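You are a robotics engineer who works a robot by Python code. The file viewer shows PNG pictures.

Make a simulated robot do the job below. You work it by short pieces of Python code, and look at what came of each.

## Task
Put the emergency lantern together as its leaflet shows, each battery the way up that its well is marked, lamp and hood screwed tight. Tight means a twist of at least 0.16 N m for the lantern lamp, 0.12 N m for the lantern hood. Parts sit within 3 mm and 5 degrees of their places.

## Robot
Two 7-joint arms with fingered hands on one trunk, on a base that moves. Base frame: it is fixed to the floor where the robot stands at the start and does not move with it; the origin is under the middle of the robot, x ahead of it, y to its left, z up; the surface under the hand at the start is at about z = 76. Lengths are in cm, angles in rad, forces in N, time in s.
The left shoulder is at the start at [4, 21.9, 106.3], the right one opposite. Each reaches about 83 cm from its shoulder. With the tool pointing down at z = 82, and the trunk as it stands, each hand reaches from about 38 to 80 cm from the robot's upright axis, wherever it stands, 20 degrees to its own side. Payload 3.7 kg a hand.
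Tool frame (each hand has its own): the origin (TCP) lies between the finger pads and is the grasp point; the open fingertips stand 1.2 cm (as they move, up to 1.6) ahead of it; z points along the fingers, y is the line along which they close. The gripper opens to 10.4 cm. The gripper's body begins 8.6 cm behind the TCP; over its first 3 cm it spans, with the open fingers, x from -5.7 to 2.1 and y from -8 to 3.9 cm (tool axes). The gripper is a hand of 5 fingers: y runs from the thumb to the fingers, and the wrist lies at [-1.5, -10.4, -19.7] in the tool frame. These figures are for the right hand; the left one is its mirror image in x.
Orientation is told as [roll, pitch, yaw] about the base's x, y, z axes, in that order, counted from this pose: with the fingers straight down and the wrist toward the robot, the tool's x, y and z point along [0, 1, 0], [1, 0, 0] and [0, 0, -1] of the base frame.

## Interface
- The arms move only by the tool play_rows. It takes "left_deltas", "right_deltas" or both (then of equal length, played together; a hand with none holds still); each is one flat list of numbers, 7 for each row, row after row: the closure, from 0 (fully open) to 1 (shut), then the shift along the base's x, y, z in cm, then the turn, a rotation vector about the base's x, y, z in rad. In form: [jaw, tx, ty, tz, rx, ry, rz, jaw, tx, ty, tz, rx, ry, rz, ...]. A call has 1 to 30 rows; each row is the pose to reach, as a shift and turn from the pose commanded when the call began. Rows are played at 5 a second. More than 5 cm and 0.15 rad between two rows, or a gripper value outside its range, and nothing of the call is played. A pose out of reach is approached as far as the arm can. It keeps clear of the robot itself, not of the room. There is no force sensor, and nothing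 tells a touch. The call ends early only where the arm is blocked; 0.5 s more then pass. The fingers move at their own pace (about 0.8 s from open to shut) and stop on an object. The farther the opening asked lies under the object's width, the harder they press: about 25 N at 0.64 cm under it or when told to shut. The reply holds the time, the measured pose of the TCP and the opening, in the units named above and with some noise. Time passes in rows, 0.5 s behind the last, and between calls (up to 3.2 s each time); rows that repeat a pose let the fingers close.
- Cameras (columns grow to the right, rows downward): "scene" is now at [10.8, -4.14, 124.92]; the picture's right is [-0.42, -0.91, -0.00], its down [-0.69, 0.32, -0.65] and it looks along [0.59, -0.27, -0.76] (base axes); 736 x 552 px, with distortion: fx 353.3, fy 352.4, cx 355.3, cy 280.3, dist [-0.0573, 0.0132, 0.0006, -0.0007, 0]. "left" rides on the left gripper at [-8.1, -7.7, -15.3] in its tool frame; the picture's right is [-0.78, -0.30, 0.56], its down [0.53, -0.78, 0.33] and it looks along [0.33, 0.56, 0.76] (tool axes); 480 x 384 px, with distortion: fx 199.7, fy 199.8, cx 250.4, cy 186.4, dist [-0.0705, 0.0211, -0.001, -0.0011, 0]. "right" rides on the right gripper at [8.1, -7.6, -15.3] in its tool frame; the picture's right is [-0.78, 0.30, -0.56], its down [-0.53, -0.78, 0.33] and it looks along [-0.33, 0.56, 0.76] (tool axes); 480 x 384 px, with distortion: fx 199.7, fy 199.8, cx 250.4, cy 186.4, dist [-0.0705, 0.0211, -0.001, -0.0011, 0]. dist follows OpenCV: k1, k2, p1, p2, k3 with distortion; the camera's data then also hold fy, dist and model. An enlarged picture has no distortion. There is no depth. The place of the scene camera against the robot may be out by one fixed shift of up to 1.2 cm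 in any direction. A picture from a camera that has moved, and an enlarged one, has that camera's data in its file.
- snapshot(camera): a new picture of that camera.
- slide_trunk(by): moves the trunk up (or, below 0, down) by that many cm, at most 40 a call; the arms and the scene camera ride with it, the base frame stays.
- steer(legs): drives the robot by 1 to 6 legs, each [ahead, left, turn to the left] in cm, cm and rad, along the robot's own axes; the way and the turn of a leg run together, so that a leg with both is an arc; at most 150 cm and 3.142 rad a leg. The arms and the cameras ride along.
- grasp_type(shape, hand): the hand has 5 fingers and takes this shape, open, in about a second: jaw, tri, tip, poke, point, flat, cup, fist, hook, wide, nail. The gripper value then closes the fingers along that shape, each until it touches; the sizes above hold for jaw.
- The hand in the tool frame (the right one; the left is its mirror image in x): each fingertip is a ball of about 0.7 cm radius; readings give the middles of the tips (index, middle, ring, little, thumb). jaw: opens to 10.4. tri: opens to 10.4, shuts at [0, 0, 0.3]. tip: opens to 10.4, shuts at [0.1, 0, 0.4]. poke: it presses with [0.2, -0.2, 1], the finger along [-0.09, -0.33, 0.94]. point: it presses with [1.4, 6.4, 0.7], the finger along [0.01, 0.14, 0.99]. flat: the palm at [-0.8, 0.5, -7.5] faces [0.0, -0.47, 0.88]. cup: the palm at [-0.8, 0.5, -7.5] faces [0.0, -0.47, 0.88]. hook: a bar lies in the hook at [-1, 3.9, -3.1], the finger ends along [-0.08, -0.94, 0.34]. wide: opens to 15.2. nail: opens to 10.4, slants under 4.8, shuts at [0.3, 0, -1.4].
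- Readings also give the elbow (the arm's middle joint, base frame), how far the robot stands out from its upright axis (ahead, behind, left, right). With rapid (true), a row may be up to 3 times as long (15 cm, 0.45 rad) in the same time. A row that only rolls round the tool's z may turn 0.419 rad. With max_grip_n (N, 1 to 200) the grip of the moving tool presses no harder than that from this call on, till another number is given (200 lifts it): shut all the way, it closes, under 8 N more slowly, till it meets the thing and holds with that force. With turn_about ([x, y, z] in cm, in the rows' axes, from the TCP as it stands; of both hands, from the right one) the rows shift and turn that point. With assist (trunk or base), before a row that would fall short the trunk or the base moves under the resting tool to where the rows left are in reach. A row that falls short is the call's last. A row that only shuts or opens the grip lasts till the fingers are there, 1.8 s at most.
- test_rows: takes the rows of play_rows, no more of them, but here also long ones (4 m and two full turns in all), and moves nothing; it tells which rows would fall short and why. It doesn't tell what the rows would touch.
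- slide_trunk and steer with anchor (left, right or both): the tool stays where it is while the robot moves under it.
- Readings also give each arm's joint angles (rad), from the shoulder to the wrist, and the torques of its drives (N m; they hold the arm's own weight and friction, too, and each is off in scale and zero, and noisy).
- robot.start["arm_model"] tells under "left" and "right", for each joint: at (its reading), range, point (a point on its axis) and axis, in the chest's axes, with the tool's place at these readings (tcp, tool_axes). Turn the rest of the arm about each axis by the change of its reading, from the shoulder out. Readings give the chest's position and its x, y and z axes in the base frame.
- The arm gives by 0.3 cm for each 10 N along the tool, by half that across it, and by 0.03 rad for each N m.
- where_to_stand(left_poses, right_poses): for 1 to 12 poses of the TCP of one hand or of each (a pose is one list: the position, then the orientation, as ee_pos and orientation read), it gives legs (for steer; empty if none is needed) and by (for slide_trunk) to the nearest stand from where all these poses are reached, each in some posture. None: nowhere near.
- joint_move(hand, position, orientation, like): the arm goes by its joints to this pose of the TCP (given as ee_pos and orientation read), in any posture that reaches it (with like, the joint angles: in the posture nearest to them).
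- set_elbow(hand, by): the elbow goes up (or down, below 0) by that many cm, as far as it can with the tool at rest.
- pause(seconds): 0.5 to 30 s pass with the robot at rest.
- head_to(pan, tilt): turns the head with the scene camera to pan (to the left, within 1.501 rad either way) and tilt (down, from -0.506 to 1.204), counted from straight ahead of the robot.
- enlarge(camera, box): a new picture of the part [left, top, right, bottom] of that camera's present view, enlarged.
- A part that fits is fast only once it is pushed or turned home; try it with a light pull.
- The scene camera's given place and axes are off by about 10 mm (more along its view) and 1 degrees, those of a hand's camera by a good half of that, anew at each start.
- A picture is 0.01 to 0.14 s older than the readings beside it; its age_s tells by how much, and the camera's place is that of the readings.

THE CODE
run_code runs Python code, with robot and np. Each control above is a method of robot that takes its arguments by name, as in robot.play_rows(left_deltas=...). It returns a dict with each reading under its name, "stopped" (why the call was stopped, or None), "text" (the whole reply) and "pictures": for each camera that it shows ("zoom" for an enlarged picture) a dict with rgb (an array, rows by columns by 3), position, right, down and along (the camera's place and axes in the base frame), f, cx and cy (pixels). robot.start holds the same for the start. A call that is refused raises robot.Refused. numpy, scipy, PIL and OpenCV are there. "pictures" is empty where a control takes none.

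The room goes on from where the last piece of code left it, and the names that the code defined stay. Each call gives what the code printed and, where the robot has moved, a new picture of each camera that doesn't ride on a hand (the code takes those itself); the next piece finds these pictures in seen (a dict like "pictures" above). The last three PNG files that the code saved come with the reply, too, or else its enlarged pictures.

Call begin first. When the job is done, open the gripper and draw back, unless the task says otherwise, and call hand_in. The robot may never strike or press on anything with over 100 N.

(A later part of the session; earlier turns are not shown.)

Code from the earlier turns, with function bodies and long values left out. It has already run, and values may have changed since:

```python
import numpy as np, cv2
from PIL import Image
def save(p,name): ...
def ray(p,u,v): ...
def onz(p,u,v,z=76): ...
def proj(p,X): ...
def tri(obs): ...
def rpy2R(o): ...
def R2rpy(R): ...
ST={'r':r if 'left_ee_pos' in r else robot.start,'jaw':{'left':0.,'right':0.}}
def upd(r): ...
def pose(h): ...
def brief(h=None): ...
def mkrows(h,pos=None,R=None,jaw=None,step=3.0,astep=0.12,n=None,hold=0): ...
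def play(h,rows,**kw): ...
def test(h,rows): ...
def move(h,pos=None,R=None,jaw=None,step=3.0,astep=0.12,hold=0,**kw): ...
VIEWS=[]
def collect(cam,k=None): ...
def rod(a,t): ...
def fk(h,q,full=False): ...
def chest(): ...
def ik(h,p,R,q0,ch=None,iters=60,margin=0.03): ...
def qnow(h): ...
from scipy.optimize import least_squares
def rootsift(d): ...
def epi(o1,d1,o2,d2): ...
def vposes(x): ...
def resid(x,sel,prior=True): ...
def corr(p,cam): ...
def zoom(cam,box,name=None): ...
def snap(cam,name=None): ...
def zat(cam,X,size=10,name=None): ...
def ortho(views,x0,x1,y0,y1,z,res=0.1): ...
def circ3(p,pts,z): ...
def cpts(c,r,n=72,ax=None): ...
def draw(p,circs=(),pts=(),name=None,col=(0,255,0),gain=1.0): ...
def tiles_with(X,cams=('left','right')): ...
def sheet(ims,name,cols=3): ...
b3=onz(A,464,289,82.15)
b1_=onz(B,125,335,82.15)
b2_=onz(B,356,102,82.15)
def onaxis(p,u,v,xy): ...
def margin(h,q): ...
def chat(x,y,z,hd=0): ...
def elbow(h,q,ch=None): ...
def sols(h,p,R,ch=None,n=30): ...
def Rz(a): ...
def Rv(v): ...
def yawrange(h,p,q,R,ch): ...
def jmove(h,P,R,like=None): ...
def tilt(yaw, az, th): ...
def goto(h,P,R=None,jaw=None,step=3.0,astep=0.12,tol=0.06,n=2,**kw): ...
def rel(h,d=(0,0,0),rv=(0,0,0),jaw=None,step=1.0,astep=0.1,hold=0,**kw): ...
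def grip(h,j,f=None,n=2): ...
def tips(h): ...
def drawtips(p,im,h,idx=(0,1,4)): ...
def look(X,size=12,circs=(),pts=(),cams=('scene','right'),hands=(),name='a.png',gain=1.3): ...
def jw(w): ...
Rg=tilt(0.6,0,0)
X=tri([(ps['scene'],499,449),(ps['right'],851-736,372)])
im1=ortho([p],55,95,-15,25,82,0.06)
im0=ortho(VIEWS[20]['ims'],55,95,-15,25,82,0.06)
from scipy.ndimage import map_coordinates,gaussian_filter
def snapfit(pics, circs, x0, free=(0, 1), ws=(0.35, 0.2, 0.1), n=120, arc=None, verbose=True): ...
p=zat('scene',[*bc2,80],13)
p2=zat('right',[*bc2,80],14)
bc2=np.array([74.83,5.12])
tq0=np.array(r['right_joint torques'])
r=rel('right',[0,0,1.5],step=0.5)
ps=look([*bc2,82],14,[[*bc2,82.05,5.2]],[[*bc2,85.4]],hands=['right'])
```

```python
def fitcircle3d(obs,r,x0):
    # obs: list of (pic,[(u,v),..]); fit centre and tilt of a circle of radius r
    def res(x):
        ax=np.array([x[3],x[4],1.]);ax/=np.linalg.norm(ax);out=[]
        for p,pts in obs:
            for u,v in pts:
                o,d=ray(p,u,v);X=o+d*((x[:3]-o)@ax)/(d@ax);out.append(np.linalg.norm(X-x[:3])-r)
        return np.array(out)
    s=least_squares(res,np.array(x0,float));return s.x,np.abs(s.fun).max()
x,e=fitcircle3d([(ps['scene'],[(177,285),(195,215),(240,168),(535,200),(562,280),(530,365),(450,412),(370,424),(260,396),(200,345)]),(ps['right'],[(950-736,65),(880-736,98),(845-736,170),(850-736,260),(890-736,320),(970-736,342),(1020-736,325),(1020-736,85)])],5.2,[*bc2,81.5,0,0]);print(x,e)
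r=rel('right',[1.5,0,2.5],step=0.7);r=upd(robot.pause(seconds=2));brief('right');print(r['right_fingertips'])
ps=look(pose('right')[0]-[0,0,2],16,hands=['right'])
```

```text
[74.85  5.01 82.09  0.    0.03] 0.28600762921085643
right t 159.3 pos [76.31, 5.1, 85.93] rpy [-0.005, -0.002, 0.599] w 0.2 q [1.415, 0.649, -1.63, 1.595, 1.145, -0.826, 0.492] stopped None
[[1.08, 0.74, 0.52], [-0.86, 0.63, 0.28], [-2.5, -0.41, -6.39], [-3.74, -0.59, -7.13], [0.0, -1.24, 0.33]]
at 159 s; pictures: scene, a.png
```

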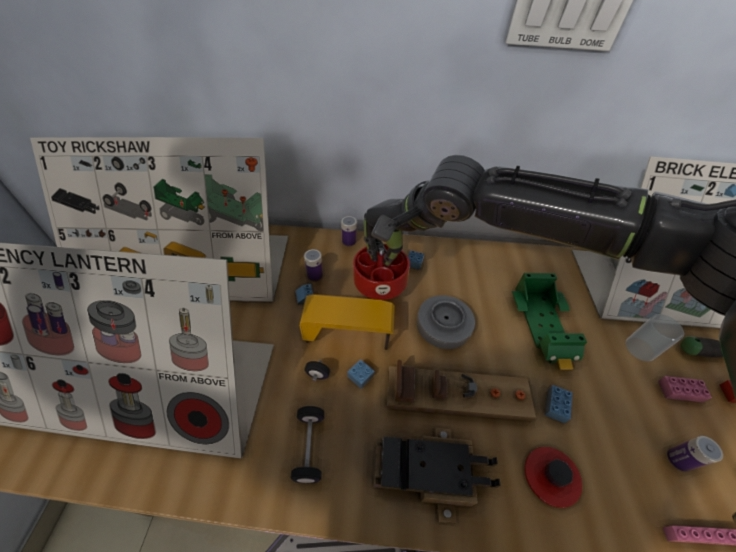

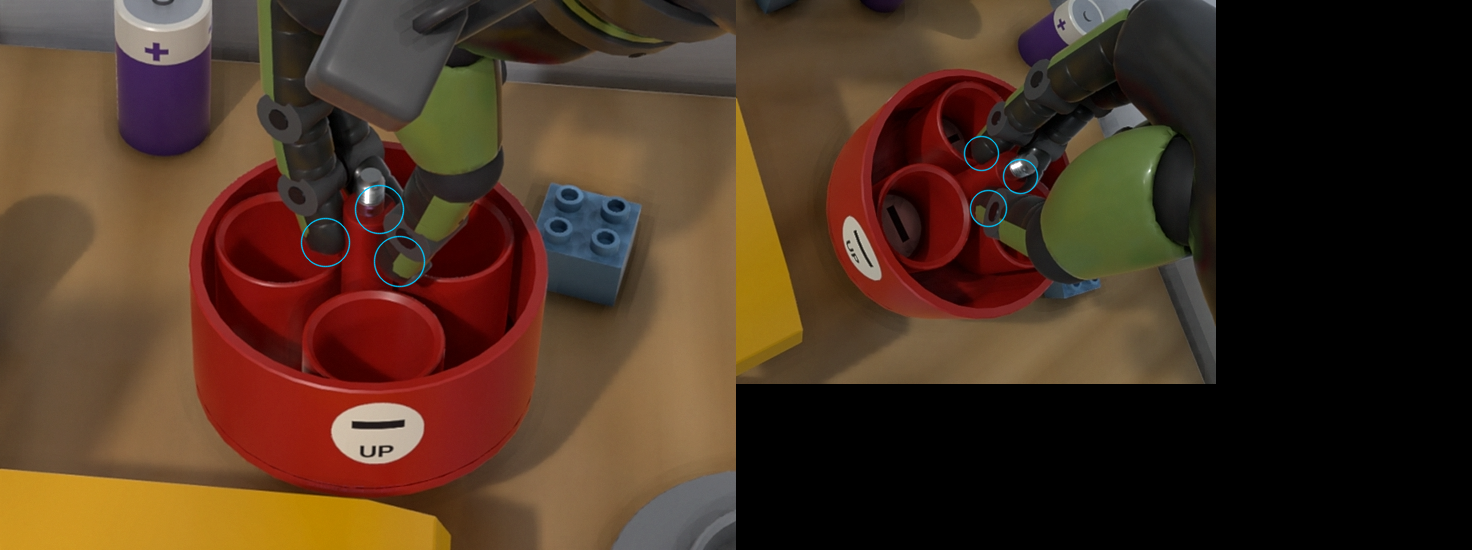

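```python
box=[150,110,330,254]
p1=zoom('right',box)
for i in range(3):
    r=upd(robot.pause(seconds=3));print(r['right_gripper_width'],r['right_fingertips'])
p2=zoom('right',box)
sheet([draw(p1,gain=1.6),draw(p2,gain=1.6)],'a.png')
```

```text
0.22 [[0.79, 0.94, 0.39], [-1.02, 0.36, 0.34], [-2.5, -0.41, -6.39], [-3.74, -0.59, -7.13], [0.1, -1.08, 0.32]]
0.33 [[0.35, 1.2, 0.51], [-0.86, 0.2, 0.13], [-2.5, -0.41, -6.39], [-3.74, -0.59, -7.13], [0.45, -1.02, 0.27]]
0.15 [[1.05, 0.84, 0.46], [-0.87, 0.7, 0.42], [-2.5, -0.41, -6.39], [-3.74, -0.59, -7.13], [-0.42, -1.03, 0.23]]
at 168 s; pictures: scene, a.png
```

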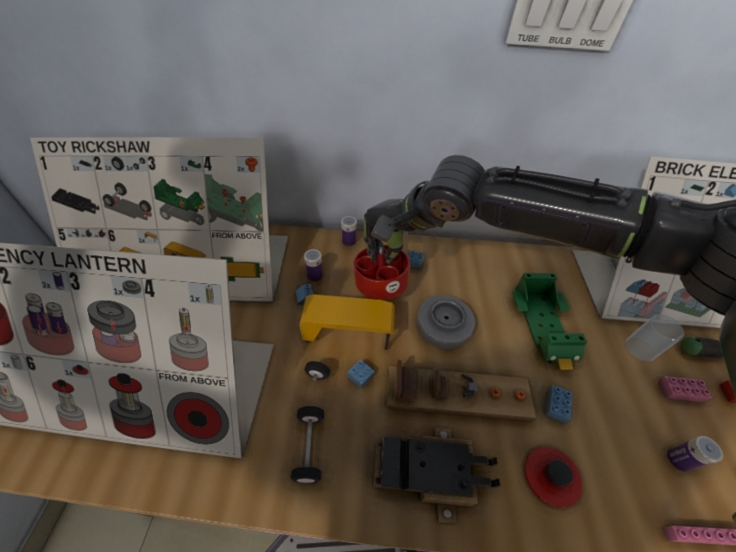

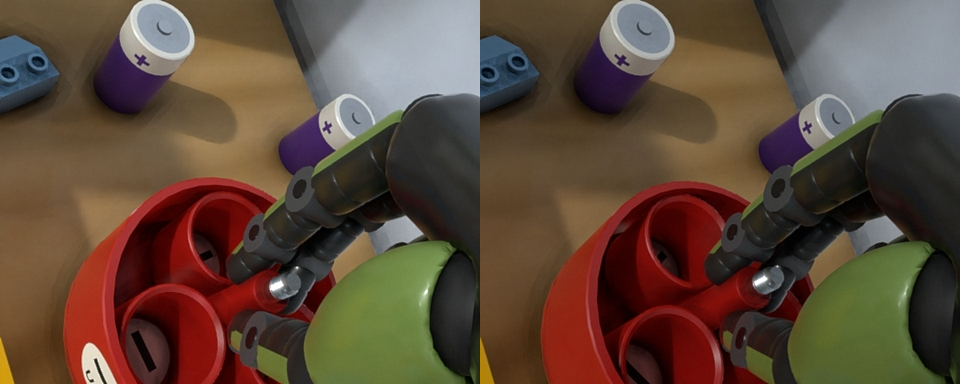

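```python
move('right',[79.5,5.8,84],Rg,step=1.2);move('right',[79.5,5.8,82.1],Rg,step=0.6)
r=grip('right',jw(4.0));brief('right')
rel('right',[0,0,8],step=2)
ps=look([79.5,5.8,80],18,[[79.5,5.8,80.55,5.2]],[[79.5,5.8,83.9]],hands=['right'])
```

```text
right t 172.2 pos [79.52, 5.84, 82.0] rpy [0.003, -0.005, 0.599] w 3.99 q [1.344, 0.541, -1.641, 1.37, 1.185, -0.726, 0.375] stopped None
at 173 s; pictures: scene, a.png
```

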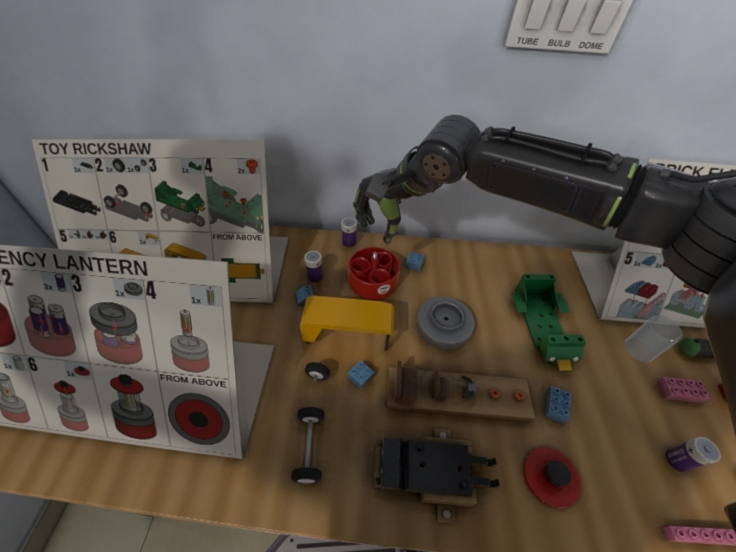

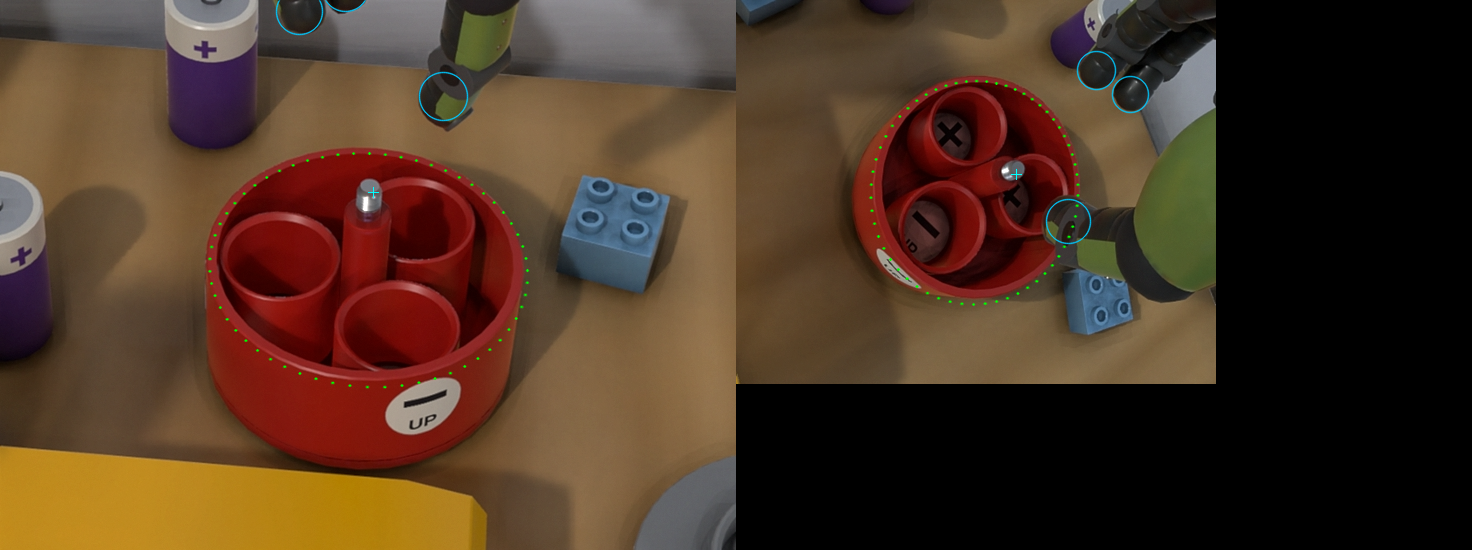

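```python
p=zat('scene',[79.7,5.9,80],13);bc3=snapfit([p],[(4.55,5.2,'far')],[79.72,5.92,76],ws=(0.15,0.1))[:2]
Rg=tilt(-0.6,0,0)
P=np.r_[bc3,0]+0.3*Rg[:,0]
print(test('right',mkrows('right',P+[0,0,91],Rg))[:200])
move('right',P+[0,0,91],Rg)
upd(robot.grasp_type(shape='wide',hand='right'));ST['jaw']['right']=0
r=grip('right',0.16);print(r['right_gripper_width'],r['right_fingertips'])
goto('right',P+[0,0,83],Rg,step=2);brief('right')
ps=look([*bc3,81],22,[[*bc3,80.55,5.2]],[[*bc3,83.9]],hands=['right'])
```

```text
fit [79.78  5.9  76.    0.    0.    0.  ] n 58 med 0.001
every row is in reach
right fingertips at the last pose, as now bent (base frame): [[82.5, 5.3, 90.6], [81.5, 3.8, 90.6], [77.8, 4.5, 96.6], [77.1, 3.6, 97.2], [77.4, 7.7, 90.7]]
12.7 [[0.62, 6.96, -0.5], [-1.07, 7.09, -0.27], [-2.68, 7.19, -0.76], [-4.32, 6.7, -2.7], [0.03, -7.06, -0.51]]
right t 180.8 pos [80.02, 6.12, 82.92] rpy [0.007, -0.002, -0.599] w 12.76 q [1.381, 0.265, -1.684, 1.295, 0.782, -1.45, 1.765] stopped None
at 181 s; pictures: scene, a.png
```

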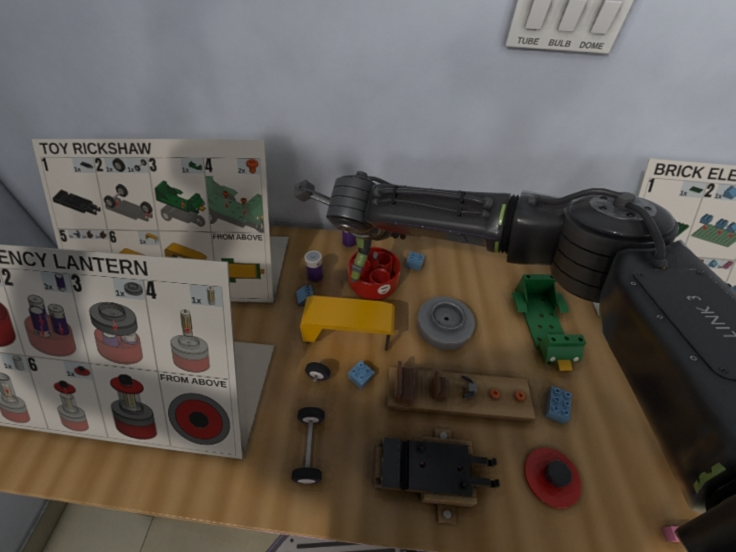

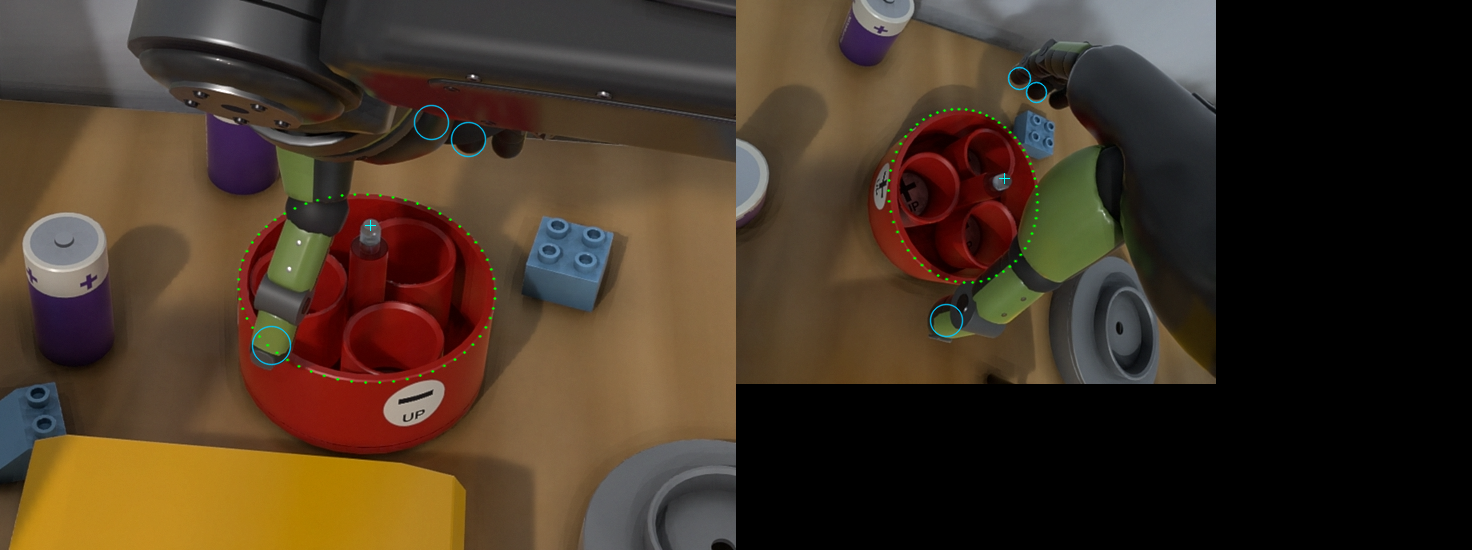

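```python
goto('right',P+[0,0,79.5],Rg,step=1);brief('right')
r=grip('right',0.40,15,3);brief('right');print(r['right_fingertips'])
r=rel('right',[0,0,2.5],step=0.6);brief('right');print(r['right_fingertips'])
p1=zoom('right',box)
r=upd(robot.pause(seconds=3));print(r['right_gripper_width'],r['right_fingertips'])
p2=zoom('right',box)
sheet([draw(p1,gain=1.6),draw(p2,gain=1.6)],'b.png')
ps=look([*bc3,83],18,[[*bc3,83.05,5.2]],[[*bc3,86.4]],hands=['right'])
```

```text
right t 183.0 pos [79.83, 6.26, 79.57] rpy [-0.002, -0.003, -0.596] w 12.76 q [1.321, 0.241, -1.698, 1.244, 0.738, -1.408, 1.773] stopped None
right t 184.4 pos [79.82, 6.32, 79.82] rpy [-0.001, -0.005, -0.591] w 10.48 q [1.323, 0.241, -1.696, 1.244, 0.738, -1.408, 1.773] stopped None
[[0.62, 5.97, 0.24], [-1.13, 5.71, 0.39], [-2.84, 5.31, -0.03], [-4.33, 5.31, -1.76], [0.08, -5.84, 0.22]]
right t 185.8 pos [79.87, 6.1, 82.15] rpy [-0.002, -0.003, -0.595] w 10.49 q [1.382, 0.257, -1.703, 1.29, 0.789, -1.443, 1.77] stopped None
[[0.62, 5.97, 0.24], [-1.15, 5.67, 0.46], [-2.84, 5.31, -0.03], [-4.33, 5.31, -1.76], [0.02, -5.86, 0.21]]
9.78 [[0.56, 5.87, 0.31], [-1.03, 5.59, 0.39], [-2.7, 5.25, -0.04], [-4.33, 5.31, -1.76], [0.03, -6.02, 0.13]]
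at 189 s; pictures: scene, b.png, a.png
```

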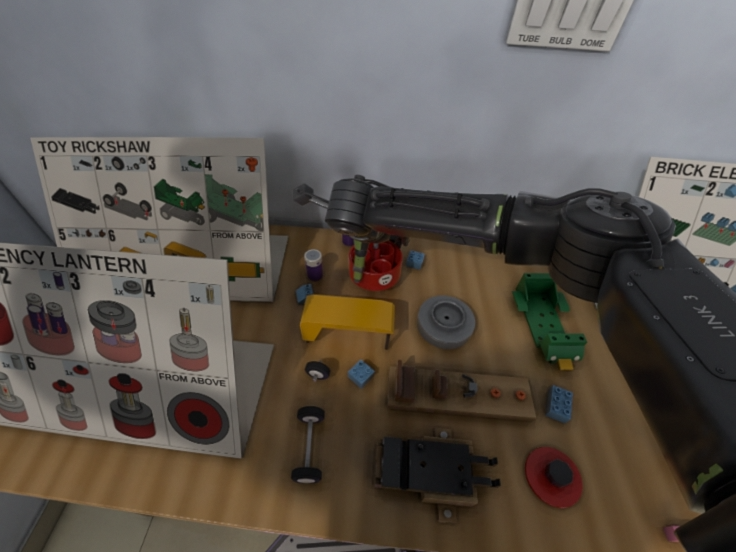

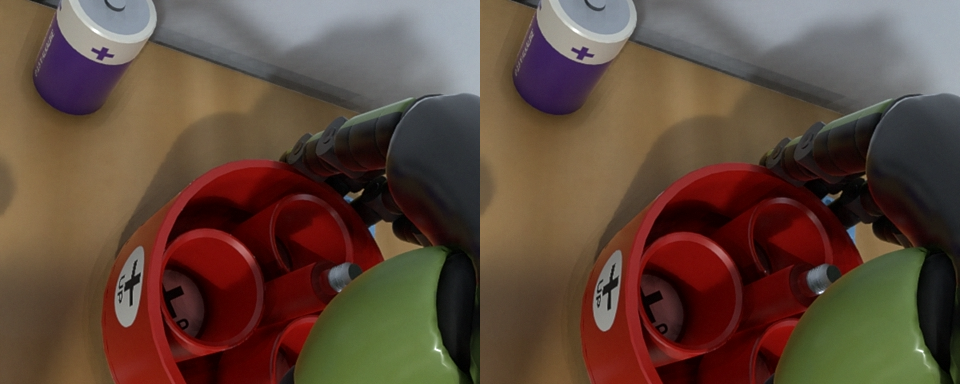

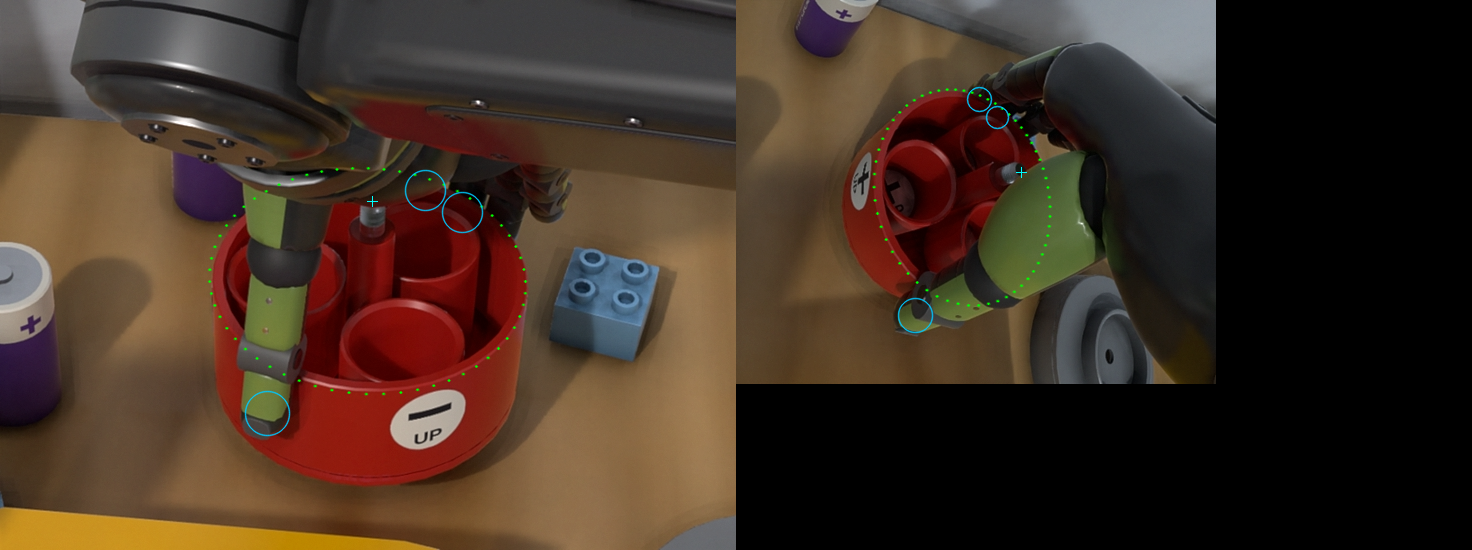

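```python
r=upd(robot.pause(seconds=3));print(r['right_gripper_width'],r['right_fingertips'])
p3=zoom('right',box)
r=upd(robot.pause(seconds=3));print(r['right_gripper_width'],r['right_fingertips'])
p4=zoom('right',box)
sheet([draw(p2,gain=1.6),draw(p3,gain=1.6),draw(p4,gain=1.6)],'b.png')
```

```text
9.88 [[0.5, 5.86, 0.33], [-1.03, 5.59, 0.39], [-2.77, 5.17, 0.11], [-4.33, 5.31, -1.76], [0.04, -5.97, 0.22]]
10.49 [[0.63, 5.76, 0.31], [-1.03, 5.59, 0.39], [-2.86, 5.26, 0.15], [-4.33, 5.31, -1.76], [-0.09, -6.04, 0.1]]
at 195 s; pictures: scene, b.png
```

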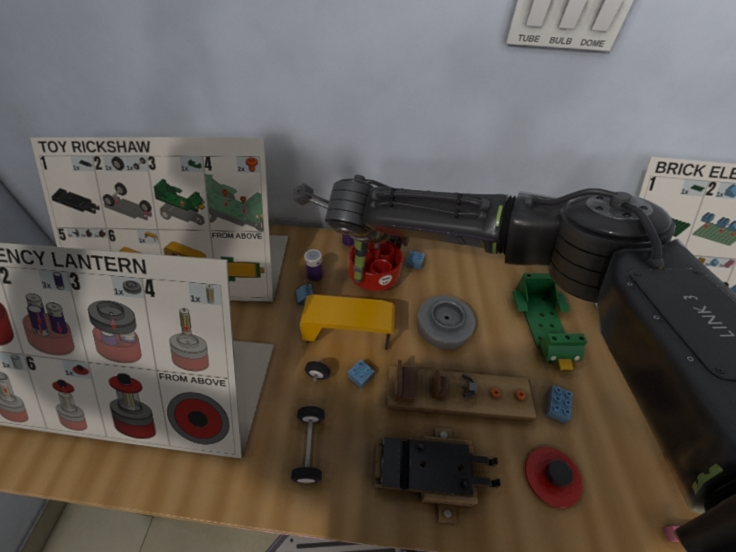

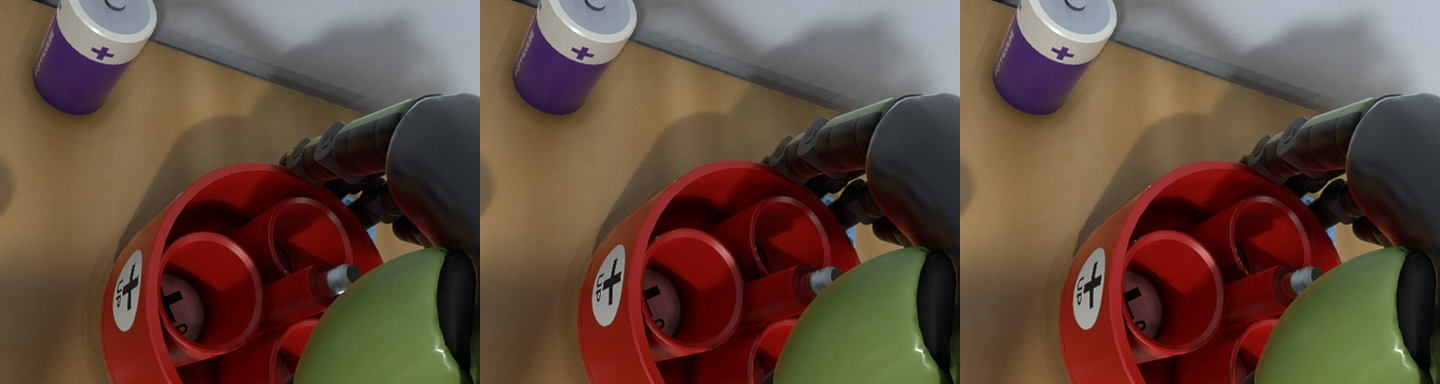

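```python
move('right',[79.9,6,93],Rg,step=2);move('right',[68,10,93],Rg,step=2.5)
r=upd(robot.steer(legs=[[-12,-12,0],[-10.5,-30,0]]));print(r['stopped'],r['robot x, y, heading'],r['time'],r['chest position']);brief()
move('right',[52,-45,97],tilt(0,0,0),step=2.5);brief('right')
p=zat('scene',[44,-28,77],36)
def grid(p,x0,x1,y0,y1,z,res,name,step=5):
    im=ortho(p if isinstance(p,list) else [p],x0,x1,y0,y1,z,res);im=np.clip(im*1.3,0,255).astype(np.uint8)
    for xx in range(int(np.ceil(x0/step)*step),int(x1)+1,step): k=int((x1-xx)/res);cv2.line(im,(0,k),(im.shape[1],k),(255,255,255),1);cv2.putText(im,str(xx),(0,k-2),0,0.45,(255,255,0))
    for yy in range(int(np.ceil(y0/step)*step),int(y1)+1,step): k=int((y1-yy)/res);cv2.line(im,(k,0),(k,im.shape[0]),(255,255,255),1);cv2.putText(im,str(yy),(k+2,12),0,0.45,(255,255,0))
    Image.fromarray(im).save(name)
grid(p,26,64,-50,-5,76,0.05,'a.png')
p4=zoom('right',box,'b.png')
```

```text
None [-3.03, -26.92, 0.0] 202.1 [-2.91, -26.77, 114.8]
left t 202.1 pos [33.17, 9.11, 123.77] rpy [-0.002, -0.001, -0.004] w 10.21 q [2.442, 1.3, -1.501, 1.887, -1.421, 1.82, -2.534] stopped None
right t 202.1 pos [44.7, -31.78, 92.89] rpy [-0.005, 0.002, -0.6] w 10.49 q [1.602, 0.297, -1.672, 1.822, 1.025, -1.812, 2.082] stopped None
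right t 204.0 pos [52.21, -45.01, 97.2] rpy [0.005, 0.001, 0.0] w 10.42 q [1.681, 0.805, -1.651, 1.813, 1.077, -1.223, 1.114] stopped None
at 204 s; pictures: scene, a.png, b.png
```

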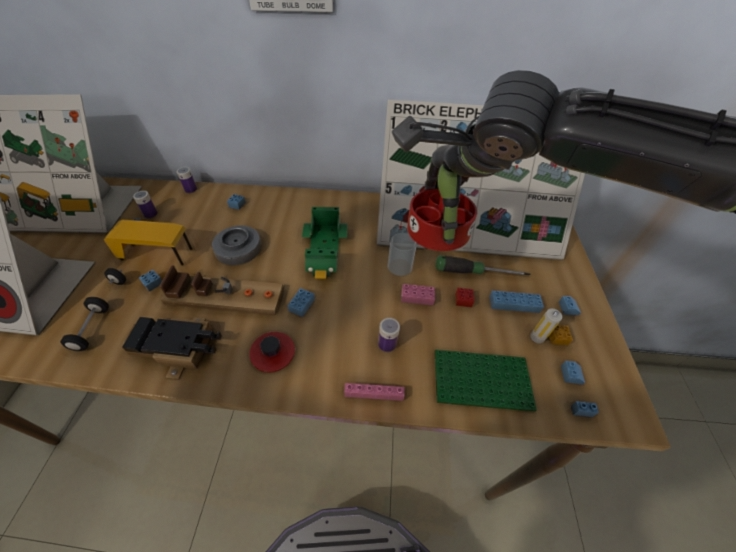

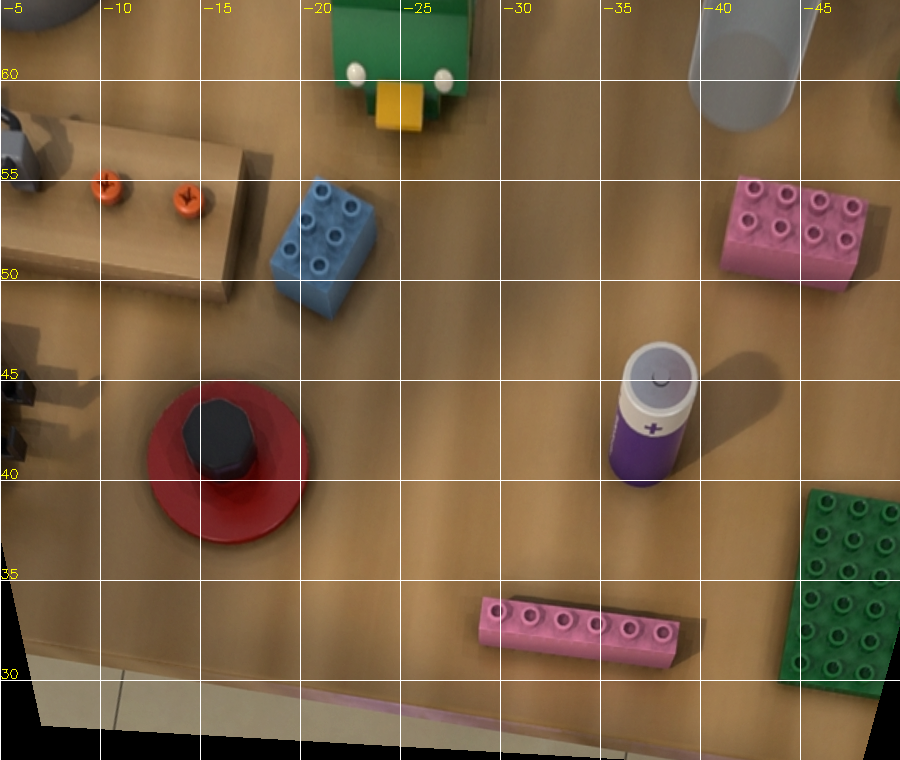

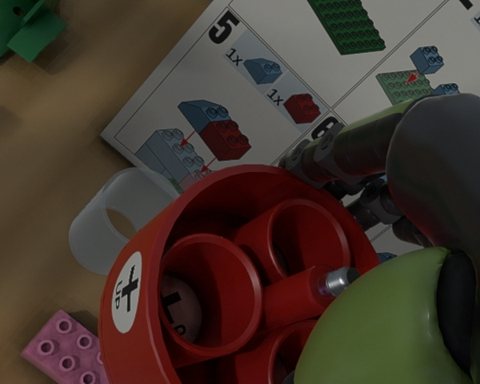

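```python
Rg=tilt(0,0,0);P=np.array([46,-29.5,0])+0.3*Rg[:,0]
move('right',P+[0,0,93],Rg,step=2.5);goto('right',P+[0,0,81.5],Rg,step=1.5)
ps=look([46,-29.5,80],20,[[46,-29.5,82.3,5.2],[46,-29.5,76,5.2]],[[46,-29.5,85.6]],hands=['right'])
```

```text
at 209 s; pictures: scene, a.png
```

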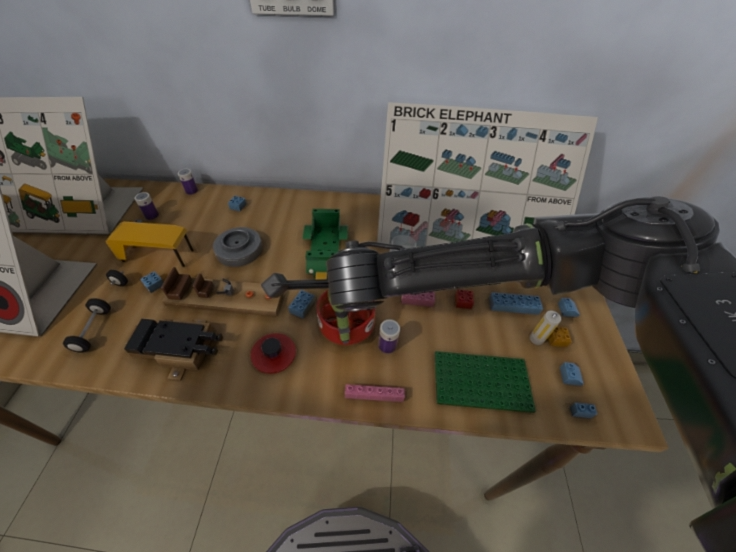

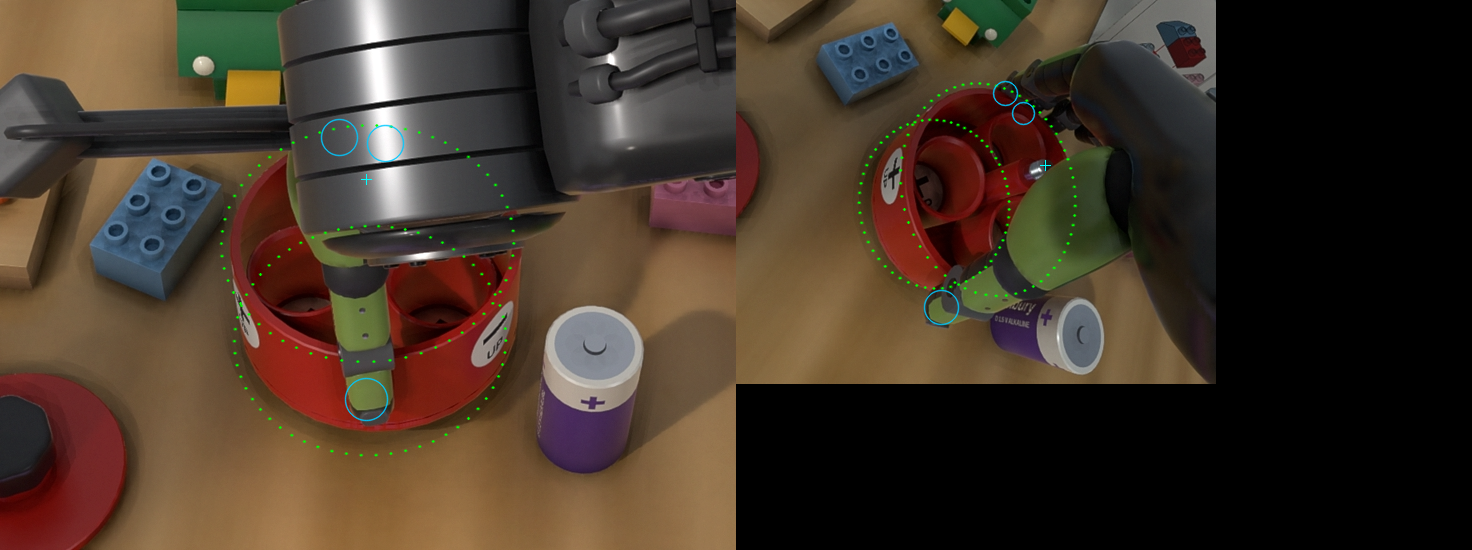

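```python
move('right',P+[0,0,79.75],Rg,step=0.5);brief('right')
r=grip('right',0.16,200);print(r['right_gripper_width'])
rel('right',[0,0,10],step=2)
move('right',[48,-42,95],tilt(0.9,0,0))
upd(robot.grasp_type(shape='tri',hand='right'));ST['jaw']['right']=0
upd(robot.head_to(pan=-0.05,tilt=0.95))
ps=look([46,-29.5,80],14,[[46,-29.8,80.55,5.2]],[[46,-29.8,83.9]])
```

```text
right t 210.4 pos [46.02, -29.28, 80.0] rpy [0.002, -0.009, 0.002] w 9.82 q [1.353, 0.372, -1.833, 1.766, 0.609, -1.276, 1.665] stopped None
12.75
at 218 s; pictures: scene, a.png
```

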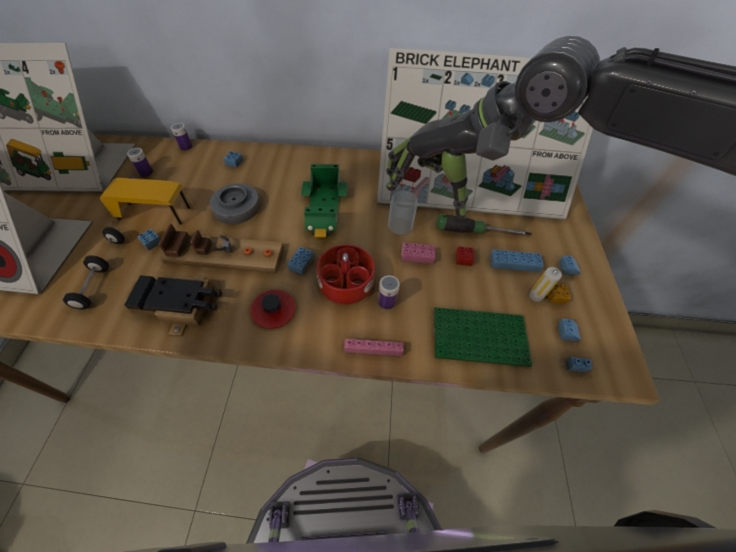

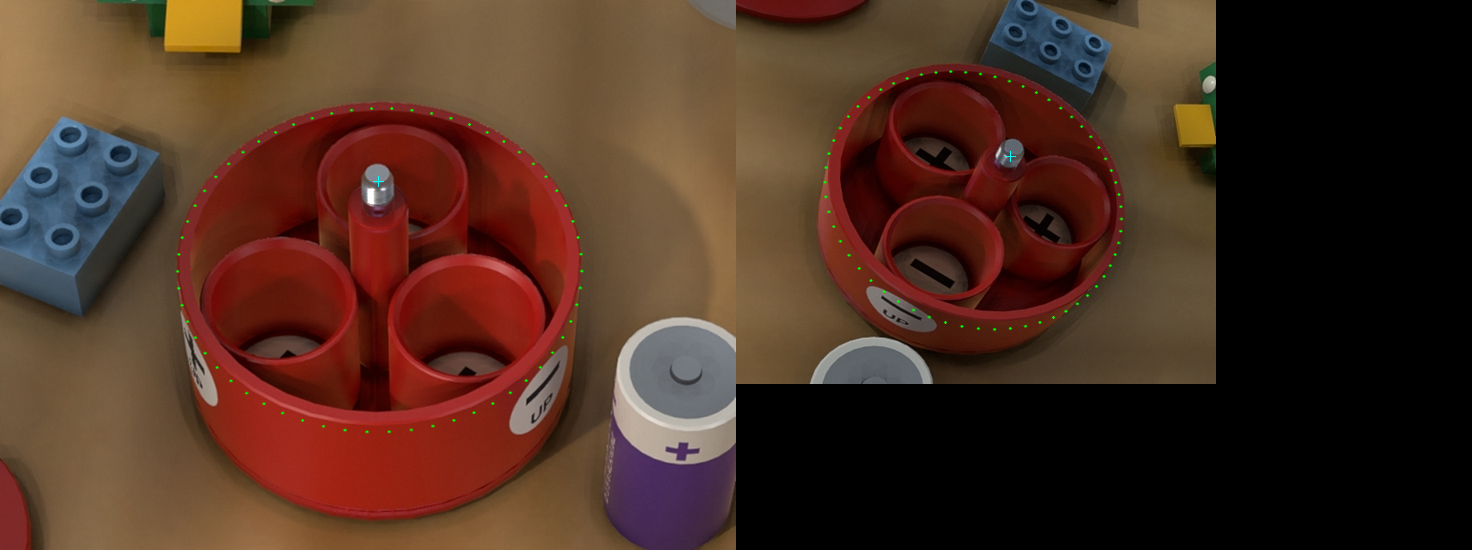

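```python
p=ps['scene'];p2=ps['right']
x=snapfit([p],[(4.55,5.2,'far')],[46.2,-29.8,76],ws=(0.15,0.1));x=snapfit([p2],[(4.55,5.2,'far')],[46.2,-29.8,76],ws=(0.15,0.1))
x=snapfit([p,p2],[(4.55,5.2,'far'),(0,5.2,'near')],[46.2,-29.8,76],ws=(0.15,0.1),free=(0,1,2,3));BC=x[:2]
WL={}
for k,pts in dict(L=[(200,303),(225,257),(280,238),(335,258),(357,300),(335,347),(280,364)],F=[(317,185),(345,137),(393,124),(445,140),(468,185),(445,225)],R=[(388,315),(410,270),(465,253),(520,272),(546,318),(450,380),(410,360)]).items():
    c=circ3(p,pts,80.25);print(k,c)
    x=snapfit([p,p2],[(0,2.0,'far')],c[:3],ws=(0.1,0.07),free=(0,1,2,3));WL[k]=x[:2]
    d=c[:2]-BC;print(np.linalg.norm(d),np.degrees(np.arctan2(d[1],d[0])))
print(np.mean(list(WL.values()),0))
ps=look([46,-32,80],16,[[*BC,80.55,5.2]]+[[*w,80.25,1.65] for w in WL.values()]+[[*b3[:2],82,1.65]],[[*BC,83.9]])
```

```text
fit [ 46.21 -29.79  76.     0.     0.     0.  ] n 58 med 0.007
fit [ 46.19 -29.77  76.     0.     0.     0.  ] n 58 med 0.031
fit [ 46.17 -29.79  76.06  -0.01   0.     0.  ] n 224 med 0.011
L [ 45.12 -27.17  80.25   2.01   0.03]
fit [ 45.2  -27.17  80.31  -0.04   0.     0.  ] n 114 med 0.007
2.818695928175211 111.77877960005037
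F [ 48.87 -30.27  80.25   2.     0.  ]
fit [ 49.01 -30.25  80.     0.07   0.     0.  ] n 112 med 0.013
2.738630003340801 -9.999701159549433
R [ 44.4  -31.94  80.25   2.01   0.02]
fit [ 44.42 -31.96  80.21   0.     0.     0.  ] n 112 med 0.007
2.7876782713293693 -129.4296802330495
[ 46.21 -29.79]
at 220 s; pictures: a.png
```

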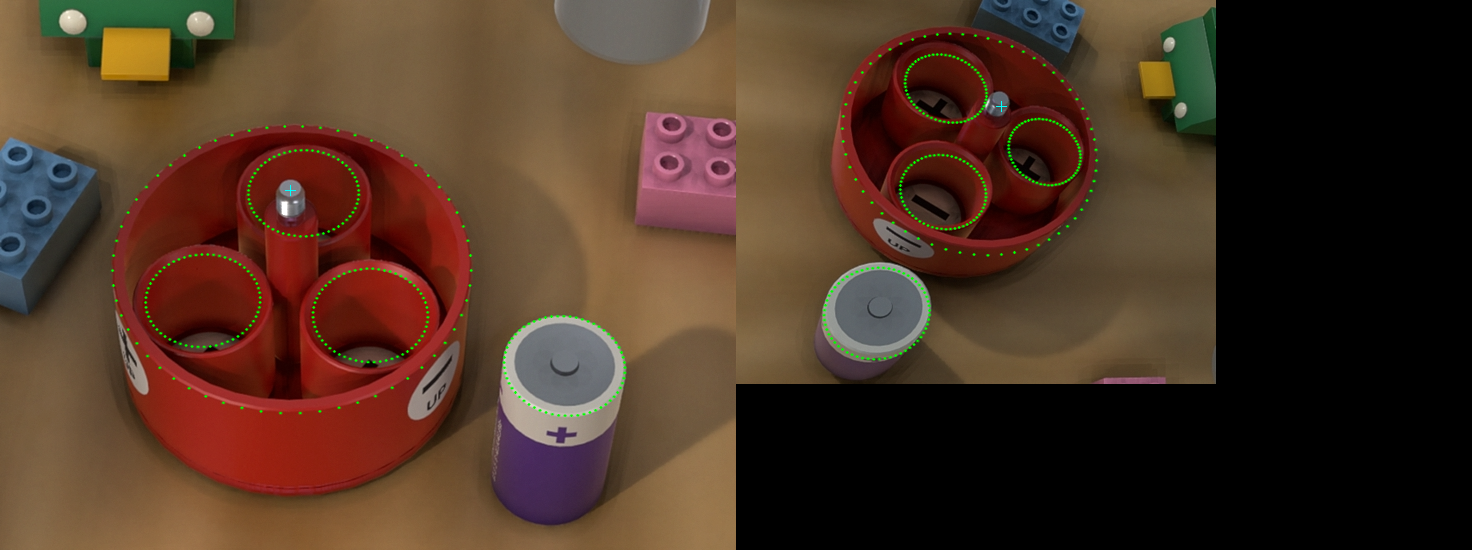

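```python
BC=np.array([46.19,-29.79]);AZ=dict(L=111.0,F=-9.0,R=-129.0)
def well(k): a=np.radians(AZ[k]);return BC+2.8*np.array([np.cos(a),np.sin(a)])
p=zat('scene',[*b3[:2],80],10);p2=zat('right',[*b3[:2],80],12)
x=snapfit([p,p2],[(5.95,1.65,'far'),(0,1.65,'near')],[*b3[:2],76],ws=(0.15,0.1),free=(0,1,2,3));b3=x[:2]
Rg=tilt(0,0,0)
move('right',[*b3,89],Rg,jaw=jw(4.8));goto('right',[*b3,84],Rg,step=1.5);goto('right',[*b3,81.25],Rg,step=1);brief('right')
ps=look([*b3,80],12,[[*b3,82,1.65]],hands=['right'])
```

```text
fit [ 41.23 -37.07  76.    -0.02   0.     0.  ] n 218 med 0.021
right t 229.3 pos [41.22, -37.25, 81.26] rpy [0.002, 0.001, -0.006] w 4.8 q [1.419, 0.66, -1.868, 2.098, 0.593, -1.312, 1.686] stopped None
at 229 s; pictures: scene, a.png
```

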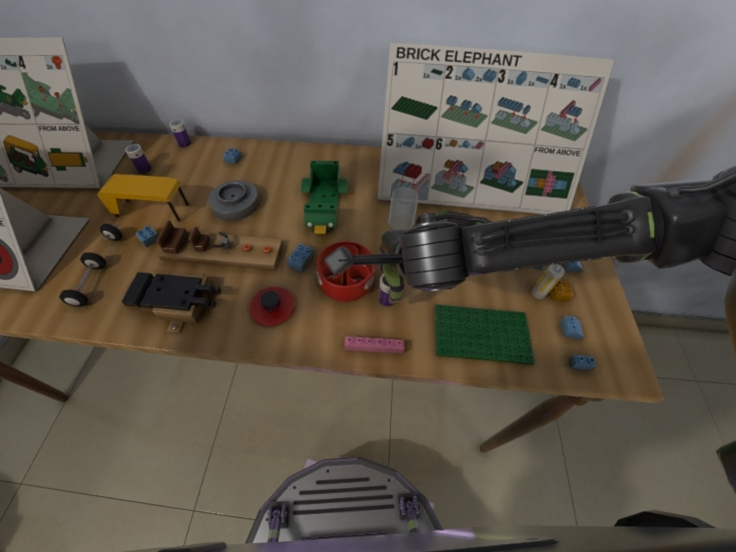

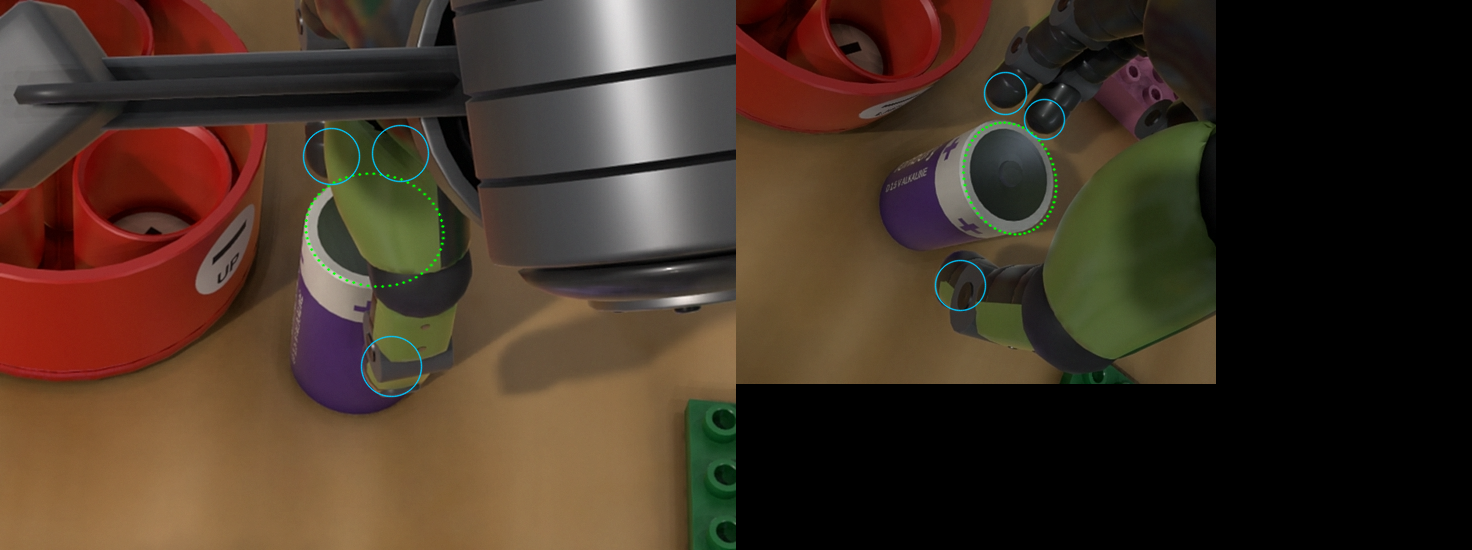

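```python
for i in range(3):
    p,R=pose('right');d=np.r_[b3,81.25]-p
    r=rel('right',d*0.8);a=r['right_ee_pos'];r=upd(robot.pause(seconds=0.5));print(d,a,r['right_ee_pos'],r['right_orientation'],r['chest position'])
r=grip('right',jw(3.5),200,1);r=grip('right',jw(2.6),None,2);print(r['right_gripper_width'],r['right_fingertips']);brief('right')
r=rel('right',[0,0,2],step=0.7);print(r['right_gripper_width'],r['right_fingertips'])
p1=zoom('right',box)
for i in range(2):
    r=upd(robot.pause(seconds=2));print(r['right_gripper_width'],r['right_fingertips'])
p2=zoom('right',box)
sheet([draw(p1,gain=1.6),draw(p2,gain=1.6)],'b.png')
```

```text
[ 0.01  0.18 -0.01] [41.26, -37.17, 81.37] [41.26, -37.17, 81.37] [0.002, 0.001, -0.006] [-2.96, -26.81, 114.0]
[-0.03  0.1  -0.12] [41.2, -36.95, 81.22] [41.2, -36.96, 81.22] [0.002, 0.001, -0.006] [-2.96, -26.81, 114.0]
[ 0.03 -0.11  0.03] [41.15, -37.11, 81.38] [41.15, -37.1, 81.38] [0.002, 0.001, -0.006] [-2.96, -26.8, 114.0]
2.64 [[0.82, 2.14, 0.38], [-0.91, 2.1, 0.33], [-2.36, -0.69, -6.31], [-3.59, -0.65, -6.93], [0.03, -2.02, 0.25]]
right t 235.0 pos [41.25, -37.06, 81.29] rpy [0.002, -0.001, -0.006] w 2.64 q [1.417, 0.654, -1.864, 2.094, 0.592, -1.316, 1.686] stopped None
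2.78 [[0.82, 2.14, 0.38], [-0.91, 2.1, 0.33], [-2.48, -0.39, -6.48], [-3.71, -0.56, -7.0], [-0.05, -2.1, 0.36]]
2.83 [[0.82, 2.14, 0.38], [-0.91, 2.1, 0.33], [-2.48, -0.39, -6.48], [-3.71, -0.56, -7.0], [-0.05, -2.1, 0.36]]
2.83 [[0.82, 2.14, 0.38], [-0.91, 2.1, 0.33], [-2.48, -0.39, -6.48], [-3.71, -0.56, -7.0], [-0.05, -2.1, 0.36]]
at 240 s; pictures: scene, b.png
```

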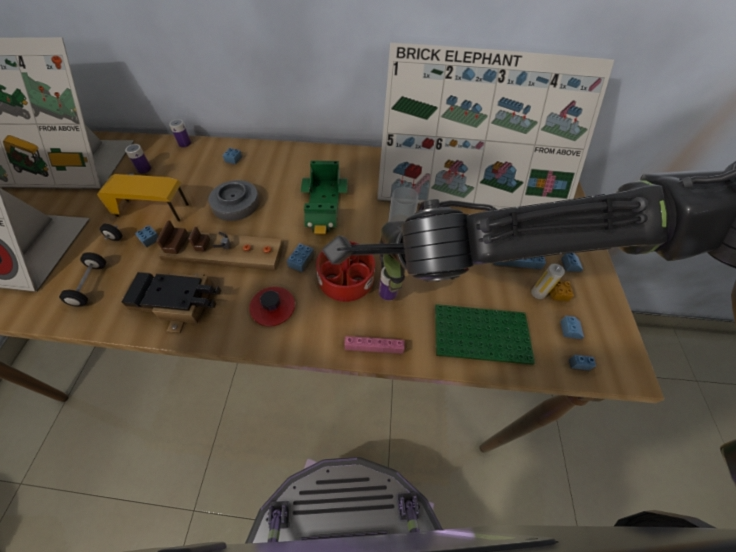

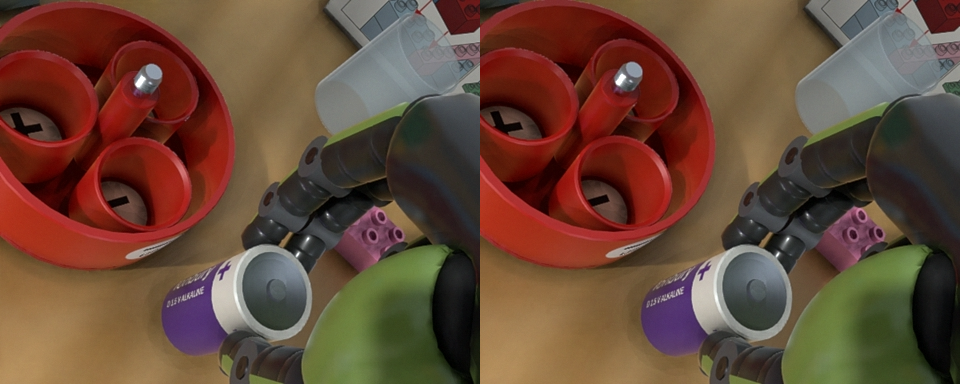

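```python
move('right',[*b3,91],Rg,step=2)
Ri=tilt(1.41,0,0);w=well('F')
move('right',[*w,91],Ri,step=2);goto('right',[*w,90],Ri,step=1,n=1);brief('right')
def held(h,off): p,R=pose(h);return p+R@np.array(off)
bt=held('right',[0,0,-0.75]);bb=held('right',[0,0,5.25])
ps=look([*w,85],15,[[*bt,1.65],[*bb,1.65],[*w,80.25,2.0]],hands=['right'])
```

```text
right t 247.6 pos [49.11, -30.31, 90.05] rpy [0.006, -0.006, 1.417] w 2.66 q [1.504, 0.52, -1.614, 1.428, 1.902, -0.934, -0.644] stopped None
at 248 s; pictures: scene, a.png
```

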